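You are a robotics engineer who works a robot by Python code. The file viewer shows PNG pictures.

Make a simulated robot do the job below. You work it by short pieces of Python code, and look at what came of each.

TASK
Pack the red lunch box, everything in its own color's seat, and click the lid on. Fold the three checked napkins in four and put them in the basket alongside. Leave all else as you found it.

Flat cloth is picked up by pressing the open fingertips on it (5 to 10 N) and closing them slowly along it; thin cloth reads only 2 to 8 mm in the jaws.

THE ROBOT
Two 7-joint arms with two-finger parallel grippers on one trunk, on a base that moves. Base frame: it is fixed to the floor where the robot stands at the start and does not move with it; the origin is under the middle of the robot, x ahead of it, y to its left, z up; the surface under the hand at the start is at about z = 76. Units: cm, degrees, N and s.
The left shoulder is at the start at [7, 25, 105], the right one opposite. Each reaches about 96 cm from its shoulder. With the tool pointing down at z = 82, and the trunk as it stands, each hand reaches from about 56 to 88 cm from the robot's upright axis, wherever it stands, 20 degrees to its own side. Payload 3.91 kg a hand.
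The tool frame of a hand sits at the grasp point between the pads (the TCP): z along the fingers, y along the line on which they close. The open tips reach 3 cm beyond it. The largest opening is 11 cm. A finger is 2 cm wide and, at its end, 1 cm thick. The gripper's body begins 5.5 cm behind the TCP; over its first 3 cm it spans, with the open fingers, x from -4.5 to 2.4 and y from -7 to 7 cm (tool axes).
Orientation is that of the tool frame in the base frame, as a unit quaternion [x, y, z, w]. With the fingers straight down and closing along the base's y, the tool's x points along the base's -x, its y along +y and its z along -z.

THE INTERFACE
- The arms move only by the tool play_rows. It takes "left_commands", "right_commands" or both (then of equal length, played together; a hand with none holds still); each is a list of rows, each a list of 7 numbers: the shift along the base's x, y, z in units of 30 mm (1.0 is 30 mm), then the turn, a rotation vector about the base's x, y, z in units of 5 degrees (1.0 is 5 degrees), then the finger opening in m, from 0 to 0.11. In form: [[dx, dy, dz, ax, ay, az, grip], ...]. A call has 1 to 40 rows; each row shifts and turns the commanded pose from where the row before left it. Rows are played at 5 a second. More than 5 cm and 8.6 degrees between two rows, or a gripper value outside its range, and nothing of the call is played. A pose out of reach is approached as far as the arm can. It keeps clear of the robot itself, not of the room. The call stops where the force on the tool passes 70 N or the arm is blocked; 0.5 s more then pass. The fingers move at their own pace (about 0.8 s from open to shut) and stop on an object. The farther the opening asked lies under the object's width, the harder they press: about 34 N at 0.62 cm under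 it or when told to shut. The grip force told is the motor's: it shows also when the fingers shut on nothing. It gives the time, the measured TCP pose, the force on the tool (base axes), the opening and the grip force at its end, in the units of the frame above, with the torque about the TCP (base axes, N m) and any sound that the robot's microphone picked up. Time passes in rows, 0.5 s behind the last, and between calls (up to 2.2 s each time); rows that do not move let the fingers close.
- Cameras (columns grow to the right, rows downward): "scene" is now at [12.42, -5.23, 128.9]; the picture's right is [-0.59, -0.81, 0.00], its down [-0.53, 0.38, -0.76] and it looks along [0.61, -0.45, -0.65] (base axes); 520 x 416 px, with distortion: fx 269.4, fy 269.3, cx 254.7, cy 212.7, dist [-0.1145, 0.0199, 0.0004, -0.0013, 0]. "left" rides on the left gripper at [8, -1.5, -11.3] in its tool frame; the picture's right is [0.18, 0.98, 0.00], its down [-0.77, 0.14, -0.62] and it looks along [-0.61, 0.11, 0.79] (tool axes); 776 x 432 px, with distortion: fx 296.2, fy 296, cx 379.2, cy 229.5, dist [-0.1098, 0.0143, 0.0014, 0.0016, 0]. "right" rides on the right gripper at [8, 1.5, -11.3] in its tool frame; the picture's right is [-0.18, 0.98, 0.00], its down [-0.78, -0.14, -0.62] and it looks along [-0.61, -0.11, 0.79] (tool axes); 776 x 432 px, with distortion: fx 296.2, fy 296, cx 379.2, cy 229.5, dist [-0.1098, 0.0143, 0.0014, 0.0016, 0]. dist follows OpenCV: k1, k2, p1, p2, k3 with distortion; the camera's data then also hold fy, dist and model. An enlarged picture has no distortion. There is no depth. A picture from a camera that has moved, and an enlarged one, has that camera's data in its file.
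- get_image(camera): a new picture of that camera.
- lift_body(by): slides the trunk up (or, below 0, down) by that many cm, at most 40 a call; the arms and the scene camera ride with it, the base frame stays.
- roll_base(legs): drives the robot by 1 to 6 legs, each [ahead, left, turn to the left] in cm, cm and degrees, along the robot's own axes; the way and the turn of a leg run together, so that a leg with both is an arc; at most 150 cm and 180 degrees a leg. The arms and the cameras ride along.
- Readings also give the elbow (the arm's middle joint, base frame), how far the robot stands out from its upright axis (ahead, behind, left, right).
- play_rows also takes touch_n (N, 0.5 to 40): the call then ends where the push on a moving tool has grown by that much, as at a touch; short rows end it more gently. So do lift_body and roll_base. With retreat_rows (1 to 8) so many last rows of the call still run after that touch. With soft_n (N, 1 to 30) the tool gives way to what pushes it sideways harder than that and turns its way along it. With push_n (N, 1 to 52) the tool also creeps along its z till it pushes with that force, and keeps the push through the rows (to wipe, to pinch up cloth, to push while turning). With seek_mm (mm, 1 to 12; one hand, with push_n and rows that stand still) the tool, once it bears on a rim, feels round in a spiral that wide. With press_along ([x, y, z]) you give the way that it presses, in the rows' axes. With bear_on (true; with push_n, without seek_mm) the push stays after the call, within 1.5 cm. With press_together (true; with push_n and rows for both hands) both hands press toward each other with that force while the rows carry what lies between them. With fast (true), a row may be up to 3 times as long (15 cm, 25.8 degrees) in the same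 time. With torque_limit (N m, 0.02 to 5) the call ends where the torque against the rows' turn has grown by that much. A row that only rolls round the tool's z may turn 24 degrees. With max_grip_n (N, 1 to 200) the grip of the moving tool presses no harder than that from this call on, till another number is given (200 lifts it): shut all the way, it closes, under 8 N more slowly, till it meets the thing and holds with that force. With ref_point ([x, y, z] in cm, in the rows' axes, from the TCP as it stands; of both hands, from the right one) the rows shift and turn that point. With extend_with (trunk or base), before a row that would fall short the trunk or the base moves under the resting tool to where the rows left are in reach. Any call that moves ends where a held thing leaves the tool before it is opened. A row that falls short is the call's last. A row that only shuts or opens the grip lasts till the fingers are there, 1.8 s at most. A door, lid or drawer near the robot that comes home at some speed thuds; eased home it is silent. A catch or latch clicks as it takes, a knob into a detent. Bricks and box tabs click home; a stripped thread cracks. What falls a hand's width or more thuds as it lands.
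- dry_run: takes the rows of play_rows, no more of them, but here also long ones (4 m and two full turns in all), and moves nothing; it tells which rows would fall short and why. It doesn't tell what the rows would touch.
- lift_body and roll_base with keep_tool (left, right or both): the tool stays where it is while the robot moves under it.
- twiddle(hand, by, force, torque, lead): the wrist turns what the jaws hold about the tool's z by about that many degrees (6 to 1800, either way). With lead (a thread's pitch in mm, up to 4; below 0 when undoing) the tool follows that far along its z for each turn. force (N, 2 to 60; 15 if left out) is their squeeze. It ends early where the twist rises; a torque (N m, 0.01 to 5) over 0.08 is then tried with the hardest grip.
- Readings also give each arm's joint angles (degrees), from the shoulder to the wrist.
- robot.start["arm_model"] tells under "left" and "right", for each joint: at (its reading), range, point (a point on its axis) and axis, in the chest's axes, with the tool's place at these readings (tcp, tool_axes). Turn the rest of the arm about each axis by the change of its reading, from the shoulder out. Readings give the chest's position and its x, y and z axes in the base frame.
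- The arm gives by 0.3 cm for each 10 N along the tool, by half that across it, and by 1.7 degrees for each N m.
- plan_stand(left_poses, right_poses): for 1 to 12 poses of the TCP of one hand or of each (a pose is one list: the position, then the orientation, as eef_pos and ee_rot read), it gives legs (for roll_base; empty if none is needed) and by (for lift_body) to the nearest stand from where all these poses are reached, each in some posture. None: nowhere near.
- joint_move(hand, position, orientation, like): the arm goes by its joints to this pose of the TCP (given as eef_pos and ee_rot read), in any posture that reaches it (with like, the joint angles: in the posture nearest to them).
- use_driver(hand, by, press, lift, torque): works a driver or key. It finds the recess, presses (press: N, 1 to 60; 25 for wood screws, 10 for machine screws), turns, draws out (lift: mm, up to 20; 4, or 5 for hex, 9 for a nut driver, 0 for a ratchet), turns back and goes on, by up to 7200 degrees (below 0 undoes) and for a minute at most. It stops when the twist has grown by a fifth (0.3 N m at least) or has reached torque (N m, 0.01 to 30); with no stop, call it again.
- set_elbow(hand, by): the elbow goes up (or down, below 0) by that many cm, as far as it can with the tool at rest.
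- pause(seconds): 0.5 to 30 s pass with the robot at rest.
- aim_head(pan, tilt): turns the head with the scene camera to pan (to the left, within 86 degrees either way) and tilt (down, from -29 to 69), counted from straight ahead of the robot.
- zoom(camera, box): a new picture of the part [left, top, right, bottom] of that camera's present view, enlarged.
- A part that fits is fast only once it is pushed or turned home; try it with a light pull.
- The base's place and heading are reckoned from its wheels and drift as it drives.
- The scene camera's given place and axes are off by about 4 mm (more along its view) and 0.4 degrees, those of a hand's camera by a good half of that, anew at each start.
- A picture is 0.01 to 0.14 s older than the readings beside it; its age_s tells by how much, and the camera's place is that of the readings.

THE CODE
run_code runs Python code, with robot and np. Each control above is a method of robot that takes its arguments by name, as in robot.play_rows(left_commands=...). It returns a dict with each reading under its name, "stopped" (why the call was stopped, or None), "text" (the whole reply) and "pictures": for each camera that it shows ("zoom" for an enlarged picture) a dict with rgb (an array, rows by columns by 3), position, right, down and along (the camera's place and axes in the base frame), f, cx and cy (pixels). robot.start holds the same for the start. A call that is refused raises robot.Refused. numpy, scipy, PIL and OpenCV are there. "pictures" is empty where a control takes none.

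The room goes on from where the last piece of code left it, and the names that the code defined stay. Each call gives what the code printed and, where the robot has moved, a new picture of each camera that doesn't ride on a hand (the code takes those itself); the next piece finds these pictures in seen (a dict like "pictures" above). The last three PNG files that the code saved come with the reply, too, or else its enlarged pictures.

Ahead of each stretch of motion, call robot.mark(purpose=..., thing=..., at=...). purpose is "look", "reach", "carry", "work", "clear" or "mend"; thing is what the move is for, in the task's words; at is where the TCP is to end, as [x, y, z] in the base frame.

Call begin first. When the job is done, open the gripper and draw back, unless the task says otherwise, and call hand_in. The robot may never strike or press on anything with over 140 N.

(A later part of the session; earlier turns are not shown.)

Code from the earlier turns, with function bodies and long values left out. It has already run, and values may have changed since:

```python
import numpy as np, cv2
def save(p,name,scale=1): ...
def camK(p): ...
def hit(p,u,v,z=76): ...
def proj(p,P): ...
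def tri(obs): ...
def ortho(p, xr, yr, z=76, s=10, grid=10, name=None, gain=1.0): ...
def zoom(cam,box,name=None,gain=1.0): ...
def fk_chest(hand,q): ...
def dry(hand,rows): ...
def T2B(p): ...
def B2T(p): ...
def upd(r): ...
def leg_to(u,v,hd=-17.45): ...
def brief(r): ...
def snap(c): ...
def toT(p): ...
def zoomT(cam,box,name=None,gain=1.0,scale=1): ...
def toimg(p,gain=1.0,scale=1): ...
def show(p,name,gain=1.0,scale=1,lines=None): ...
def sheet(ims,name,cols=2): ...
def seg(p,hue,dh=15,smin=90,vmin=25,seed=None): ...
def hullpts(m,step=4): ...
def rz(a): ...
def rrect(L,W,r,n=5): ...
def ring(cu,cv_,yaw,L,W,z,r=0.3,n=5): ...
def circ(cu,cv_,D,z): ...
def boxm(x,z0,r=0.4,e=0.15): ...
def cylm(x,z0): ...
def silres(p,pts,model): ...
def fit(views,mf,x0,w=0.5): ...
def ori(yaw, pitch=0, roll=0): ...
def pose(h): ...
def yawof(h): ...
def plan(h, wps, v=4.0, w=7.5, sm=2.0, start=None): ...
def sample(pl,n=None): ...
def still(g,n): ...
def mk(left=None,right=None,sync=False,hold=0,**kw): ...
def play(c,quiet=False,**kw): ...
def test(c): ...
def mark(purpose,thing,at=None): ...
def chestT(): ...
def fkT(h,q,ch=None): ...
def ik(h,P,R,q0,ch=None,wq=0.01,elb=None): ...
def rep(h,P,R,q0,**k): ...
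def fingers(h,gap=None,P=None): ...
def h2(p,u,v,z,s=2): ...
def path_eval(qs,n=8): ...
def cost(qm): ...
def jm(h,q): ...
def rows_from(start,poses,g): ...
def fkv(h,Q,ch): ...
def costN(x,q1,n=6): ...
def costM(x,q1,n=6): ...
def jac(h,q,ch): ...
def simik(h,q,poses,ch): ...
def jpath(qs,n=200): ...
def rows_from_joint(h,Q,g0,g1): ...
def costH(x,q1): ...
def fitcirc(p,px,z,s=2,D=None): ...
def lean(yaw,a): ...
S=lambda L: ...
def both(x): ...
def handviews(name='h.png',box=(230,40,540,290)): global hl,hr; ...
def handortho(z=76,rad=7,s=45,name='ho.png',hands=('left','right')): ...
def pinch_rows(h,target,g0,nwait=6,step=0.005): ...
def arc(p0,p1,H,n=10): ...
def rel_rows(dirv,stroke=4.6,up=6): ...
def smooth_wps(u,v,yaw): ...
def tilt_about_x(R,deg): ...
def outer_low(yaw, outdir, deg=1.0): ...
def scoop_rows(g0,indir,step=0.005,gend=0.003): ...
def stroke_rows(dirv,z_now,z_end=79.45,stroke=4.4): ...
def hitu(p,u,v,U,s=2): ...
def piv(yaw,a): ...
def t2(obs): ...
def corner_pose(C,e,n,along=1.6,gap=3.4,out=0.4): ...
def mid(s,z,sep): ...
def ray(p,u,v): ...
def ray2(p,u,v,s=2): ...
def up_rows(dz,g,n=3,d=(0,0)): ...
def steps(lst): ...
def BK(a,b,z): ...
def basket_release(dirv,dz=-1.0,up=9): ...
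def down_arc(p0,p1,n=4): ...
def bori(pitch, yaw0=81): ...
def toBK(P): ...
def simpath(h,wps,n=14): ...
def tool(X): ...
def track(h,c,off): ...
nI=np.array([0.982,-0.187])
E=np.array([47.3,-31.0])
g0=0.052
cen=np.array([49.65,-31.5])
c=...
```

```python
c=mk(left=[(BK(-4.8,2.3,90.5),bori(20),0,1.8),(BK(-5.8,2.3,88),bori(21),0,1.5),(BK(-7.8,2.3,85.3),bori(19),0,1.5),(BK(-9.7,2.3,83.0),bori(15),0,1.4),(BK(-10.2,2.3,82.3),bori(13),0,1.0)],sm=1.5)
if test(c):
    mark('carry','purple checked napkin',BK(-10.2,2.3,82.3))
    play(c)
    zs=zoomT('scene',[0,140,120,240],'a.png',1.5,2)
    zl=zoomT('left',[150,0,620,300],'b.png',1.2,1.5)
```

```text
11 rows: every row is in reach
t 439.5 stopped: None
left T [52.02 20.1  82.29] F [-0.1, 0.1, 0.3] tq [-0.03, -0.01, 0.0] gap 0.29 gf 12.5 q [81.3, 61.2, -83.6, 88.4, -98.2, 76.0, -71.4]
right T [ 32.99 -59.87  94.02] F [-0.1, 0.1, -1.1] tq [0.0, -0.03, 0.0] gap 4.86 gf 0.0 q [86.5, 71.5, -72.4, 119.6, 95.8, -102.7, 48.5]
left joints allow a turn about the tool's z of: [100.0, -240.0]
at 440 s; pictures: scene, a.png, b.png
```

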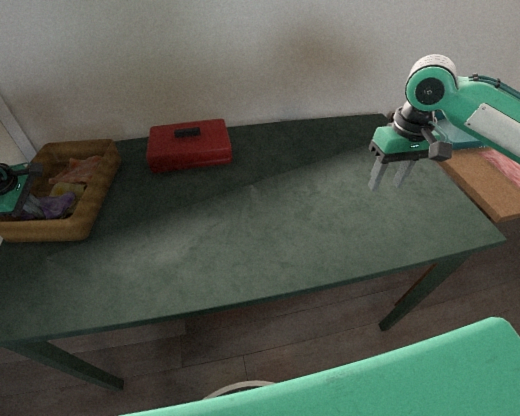

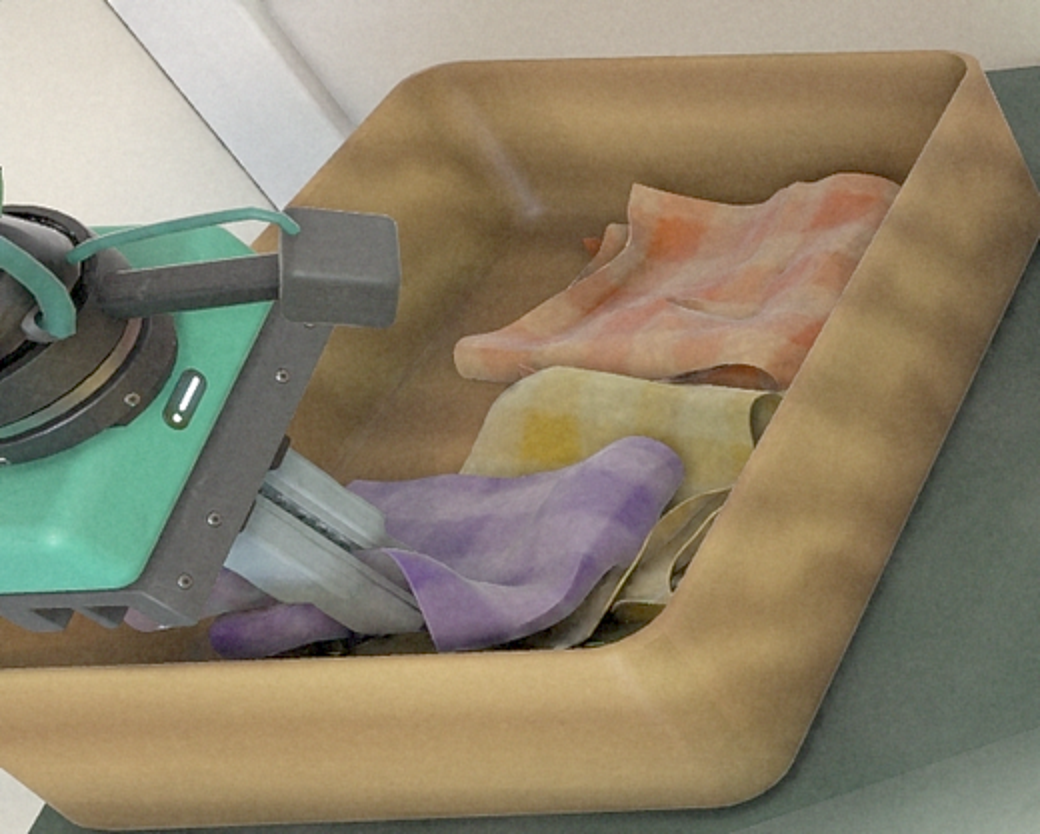

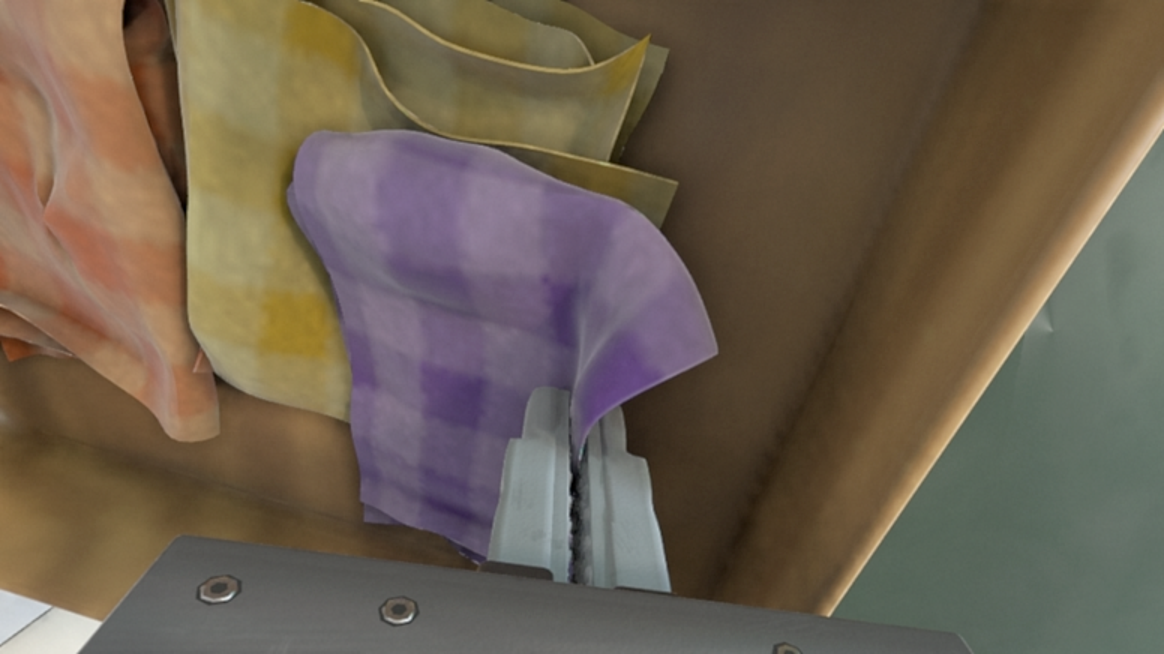

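```python
mark('clear','purple checked napkin',BK(-11.5,2.3,88))
c=mk(left=[(BK(-10.2,2.3,82.4),bori(12),0.014,0.4),(BK(-10.6,2.3,82.6),bori(8),0.023,0.6),(BK(-11.8,2.3,82.7),bori(2),0.024,0.8),(BK(-11.7,2.3,88),bori(2),0.024,2.2)],sm=1.0)
if test(c):
    play(c)
    zs=zoomT('scene',[0,150,110,245],'a.png',1.5,2)
    zl=zoomT('left',[130,0,600,300],'b.png',1.2,1.5)
    ortho(toT(snap('left')),(44,72),(6,32),z=78.6,s=28,grid=2,gain=1.4,name='c.png');
```

```text
7 rows: every row is in reach
t 442.2 stopped: None
left T [50.57 20.26 88.04] F [-0.2, 0.2, 0.3] tq [-0.04, -0.03, 0.0] gap 2.47 gf 0.1 q [88.5, 58.3, -84.3, 84.5, -92.1, 92.1, -72.8]
right T [ 32.98 -59.87  94.03] F [-0.1, 0.1, -1.0] tq [0.0, -0.02, -0.01] gap 4.86 gf 0.0 q [86.6, 71.5, -72.4, 119.6, 95.9, -102.7, 48.5]
left joints allow a turn about the tool's z of: [90.0, -240.0]
at 442 s; pictures: scene, a.png, b.png, c.png
```

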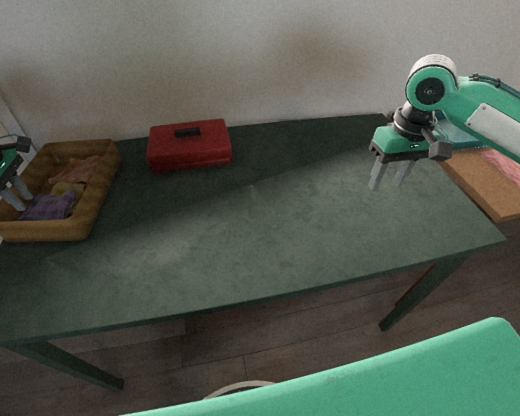

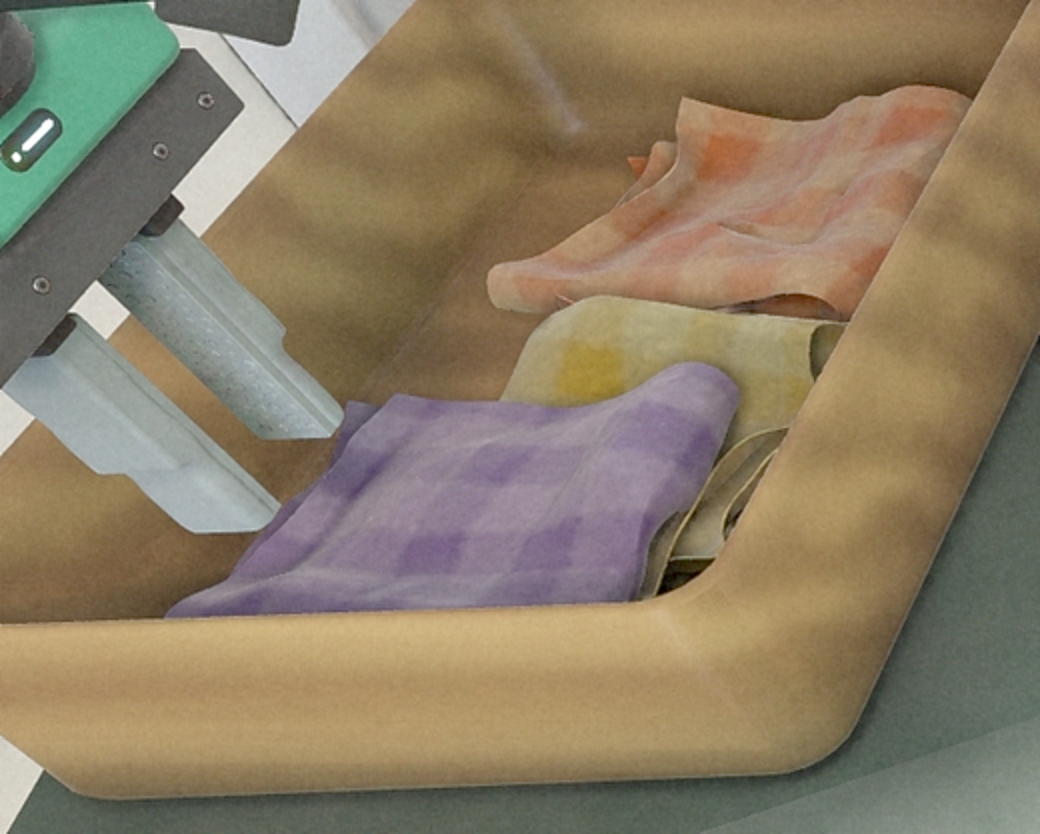

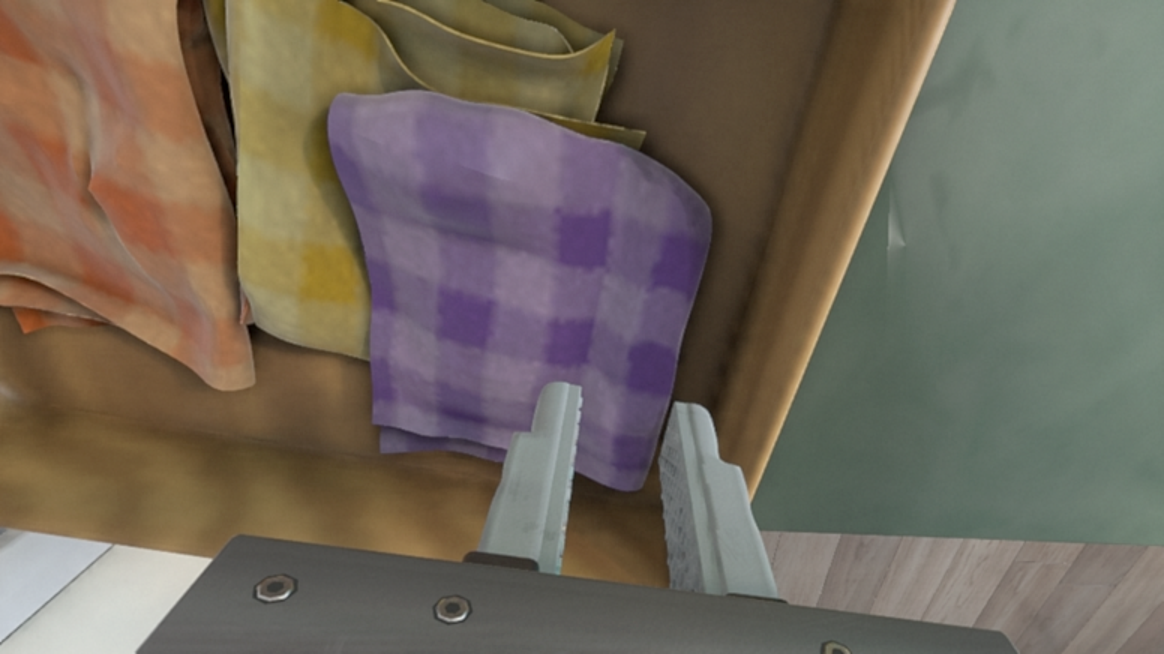

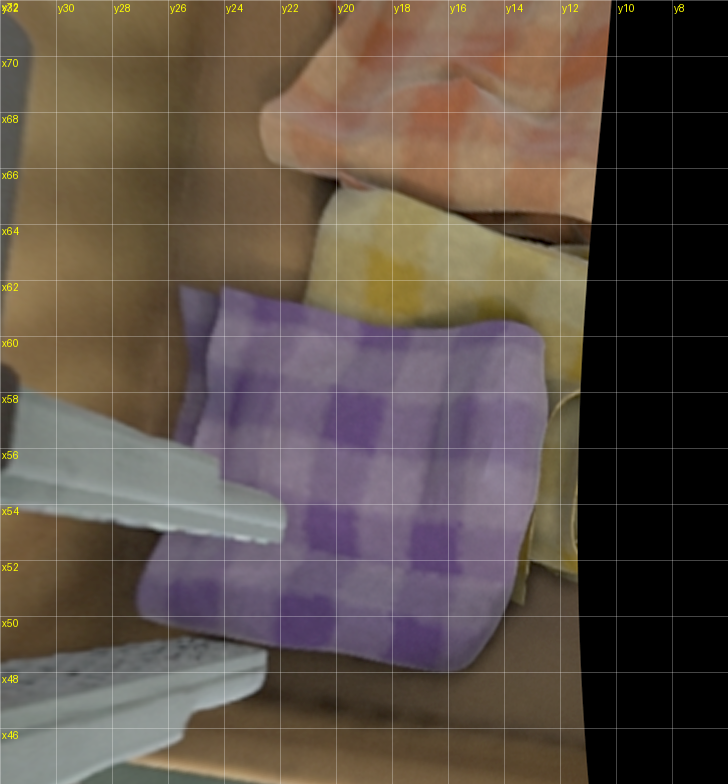

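```python
mark('clear','purple checked napkin',[31,6,97])
c=mk(left=[(BK(-12,2.3,92.5),None,0.04,2.5),((31,6,97),ori(90,5),0.06)],v=3.4,sm=2.5)
if test(c):
    play(c)
    sc=toT(snap('scene')); show(sc,'a.png',1.2,2)
    zs=zoomT('scene',[0,135,125,245],'b.png',1.5,2)
    zb=zoomT('scene',[140,110,240,180],'c.png',1.5,2)
```

```text
12 rows: every row is in reach
t 445.4 stopped: None
left T [31.01  6.   96.92] F [-0.1, 0.1, 0.4] tq [-0.03, -0.01, -0.01] gap 5.98 gf 0.0 q [97.6, 65.2, -78.9, 126.5, -80.8, 100.3, -27.7]
right T [ 32.98 -59.89  94.02] F [0.0, -0.2, -0.9] tq [0.03, -0.01, 0.01] gap 4.86 gf 0.0 q [86.7, 71.4, -72.3, 119.4, 96.0, -102.9, 48.5]
left joints allow a turn about the tool's z of: [140.0, -200.0]
at 445 s; pictures: scene, a.png, b.png, c.png
```

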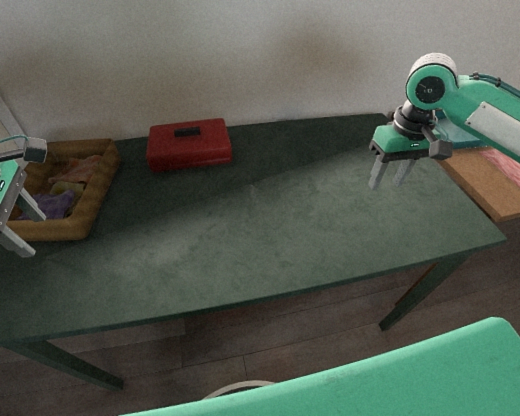

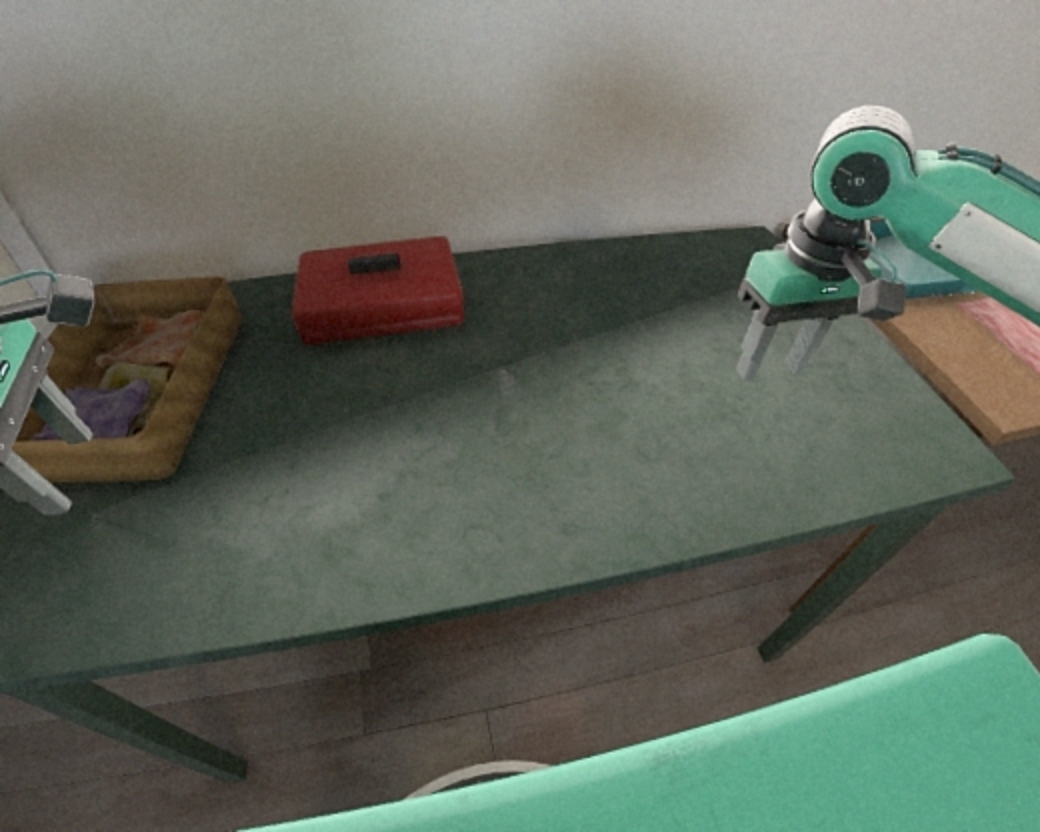

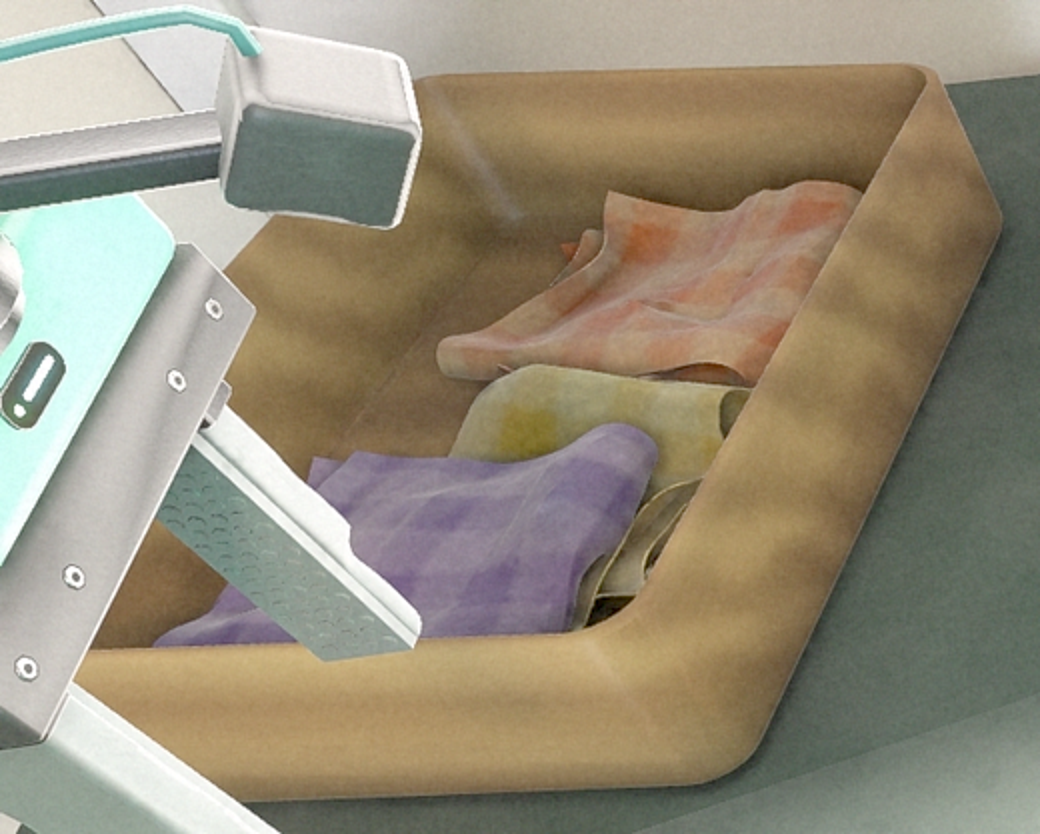

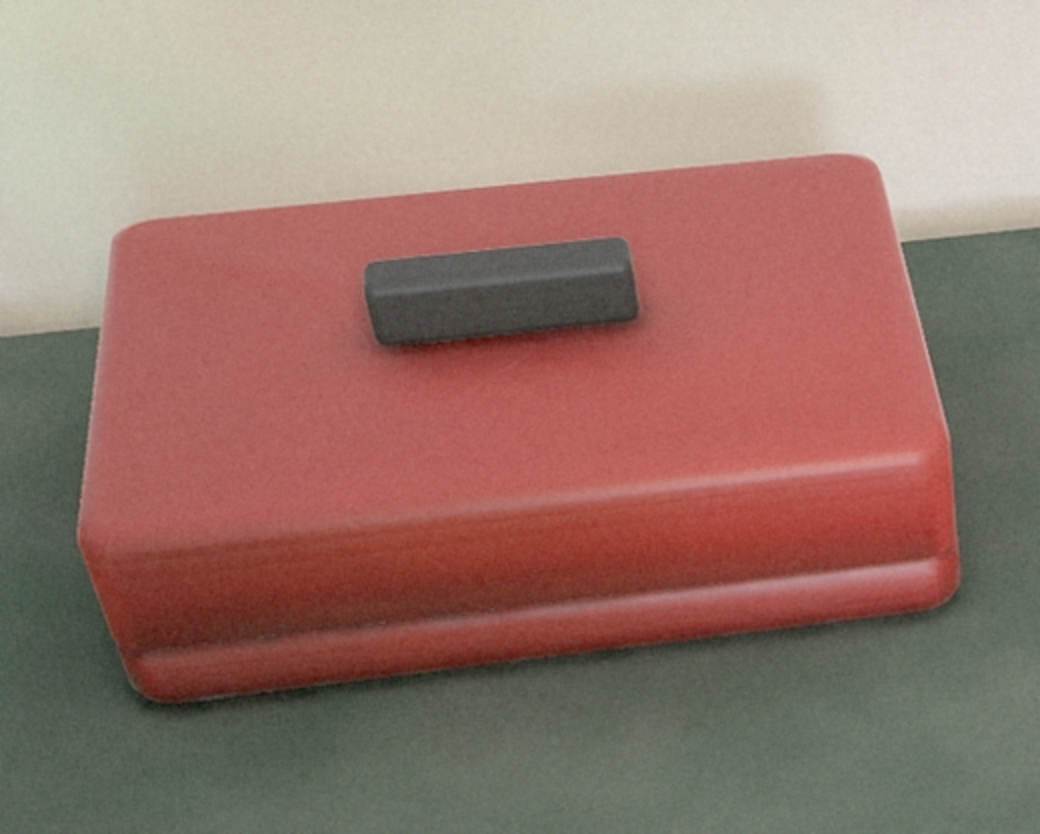

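Request:
hand_in()

```text
Handed in.
```

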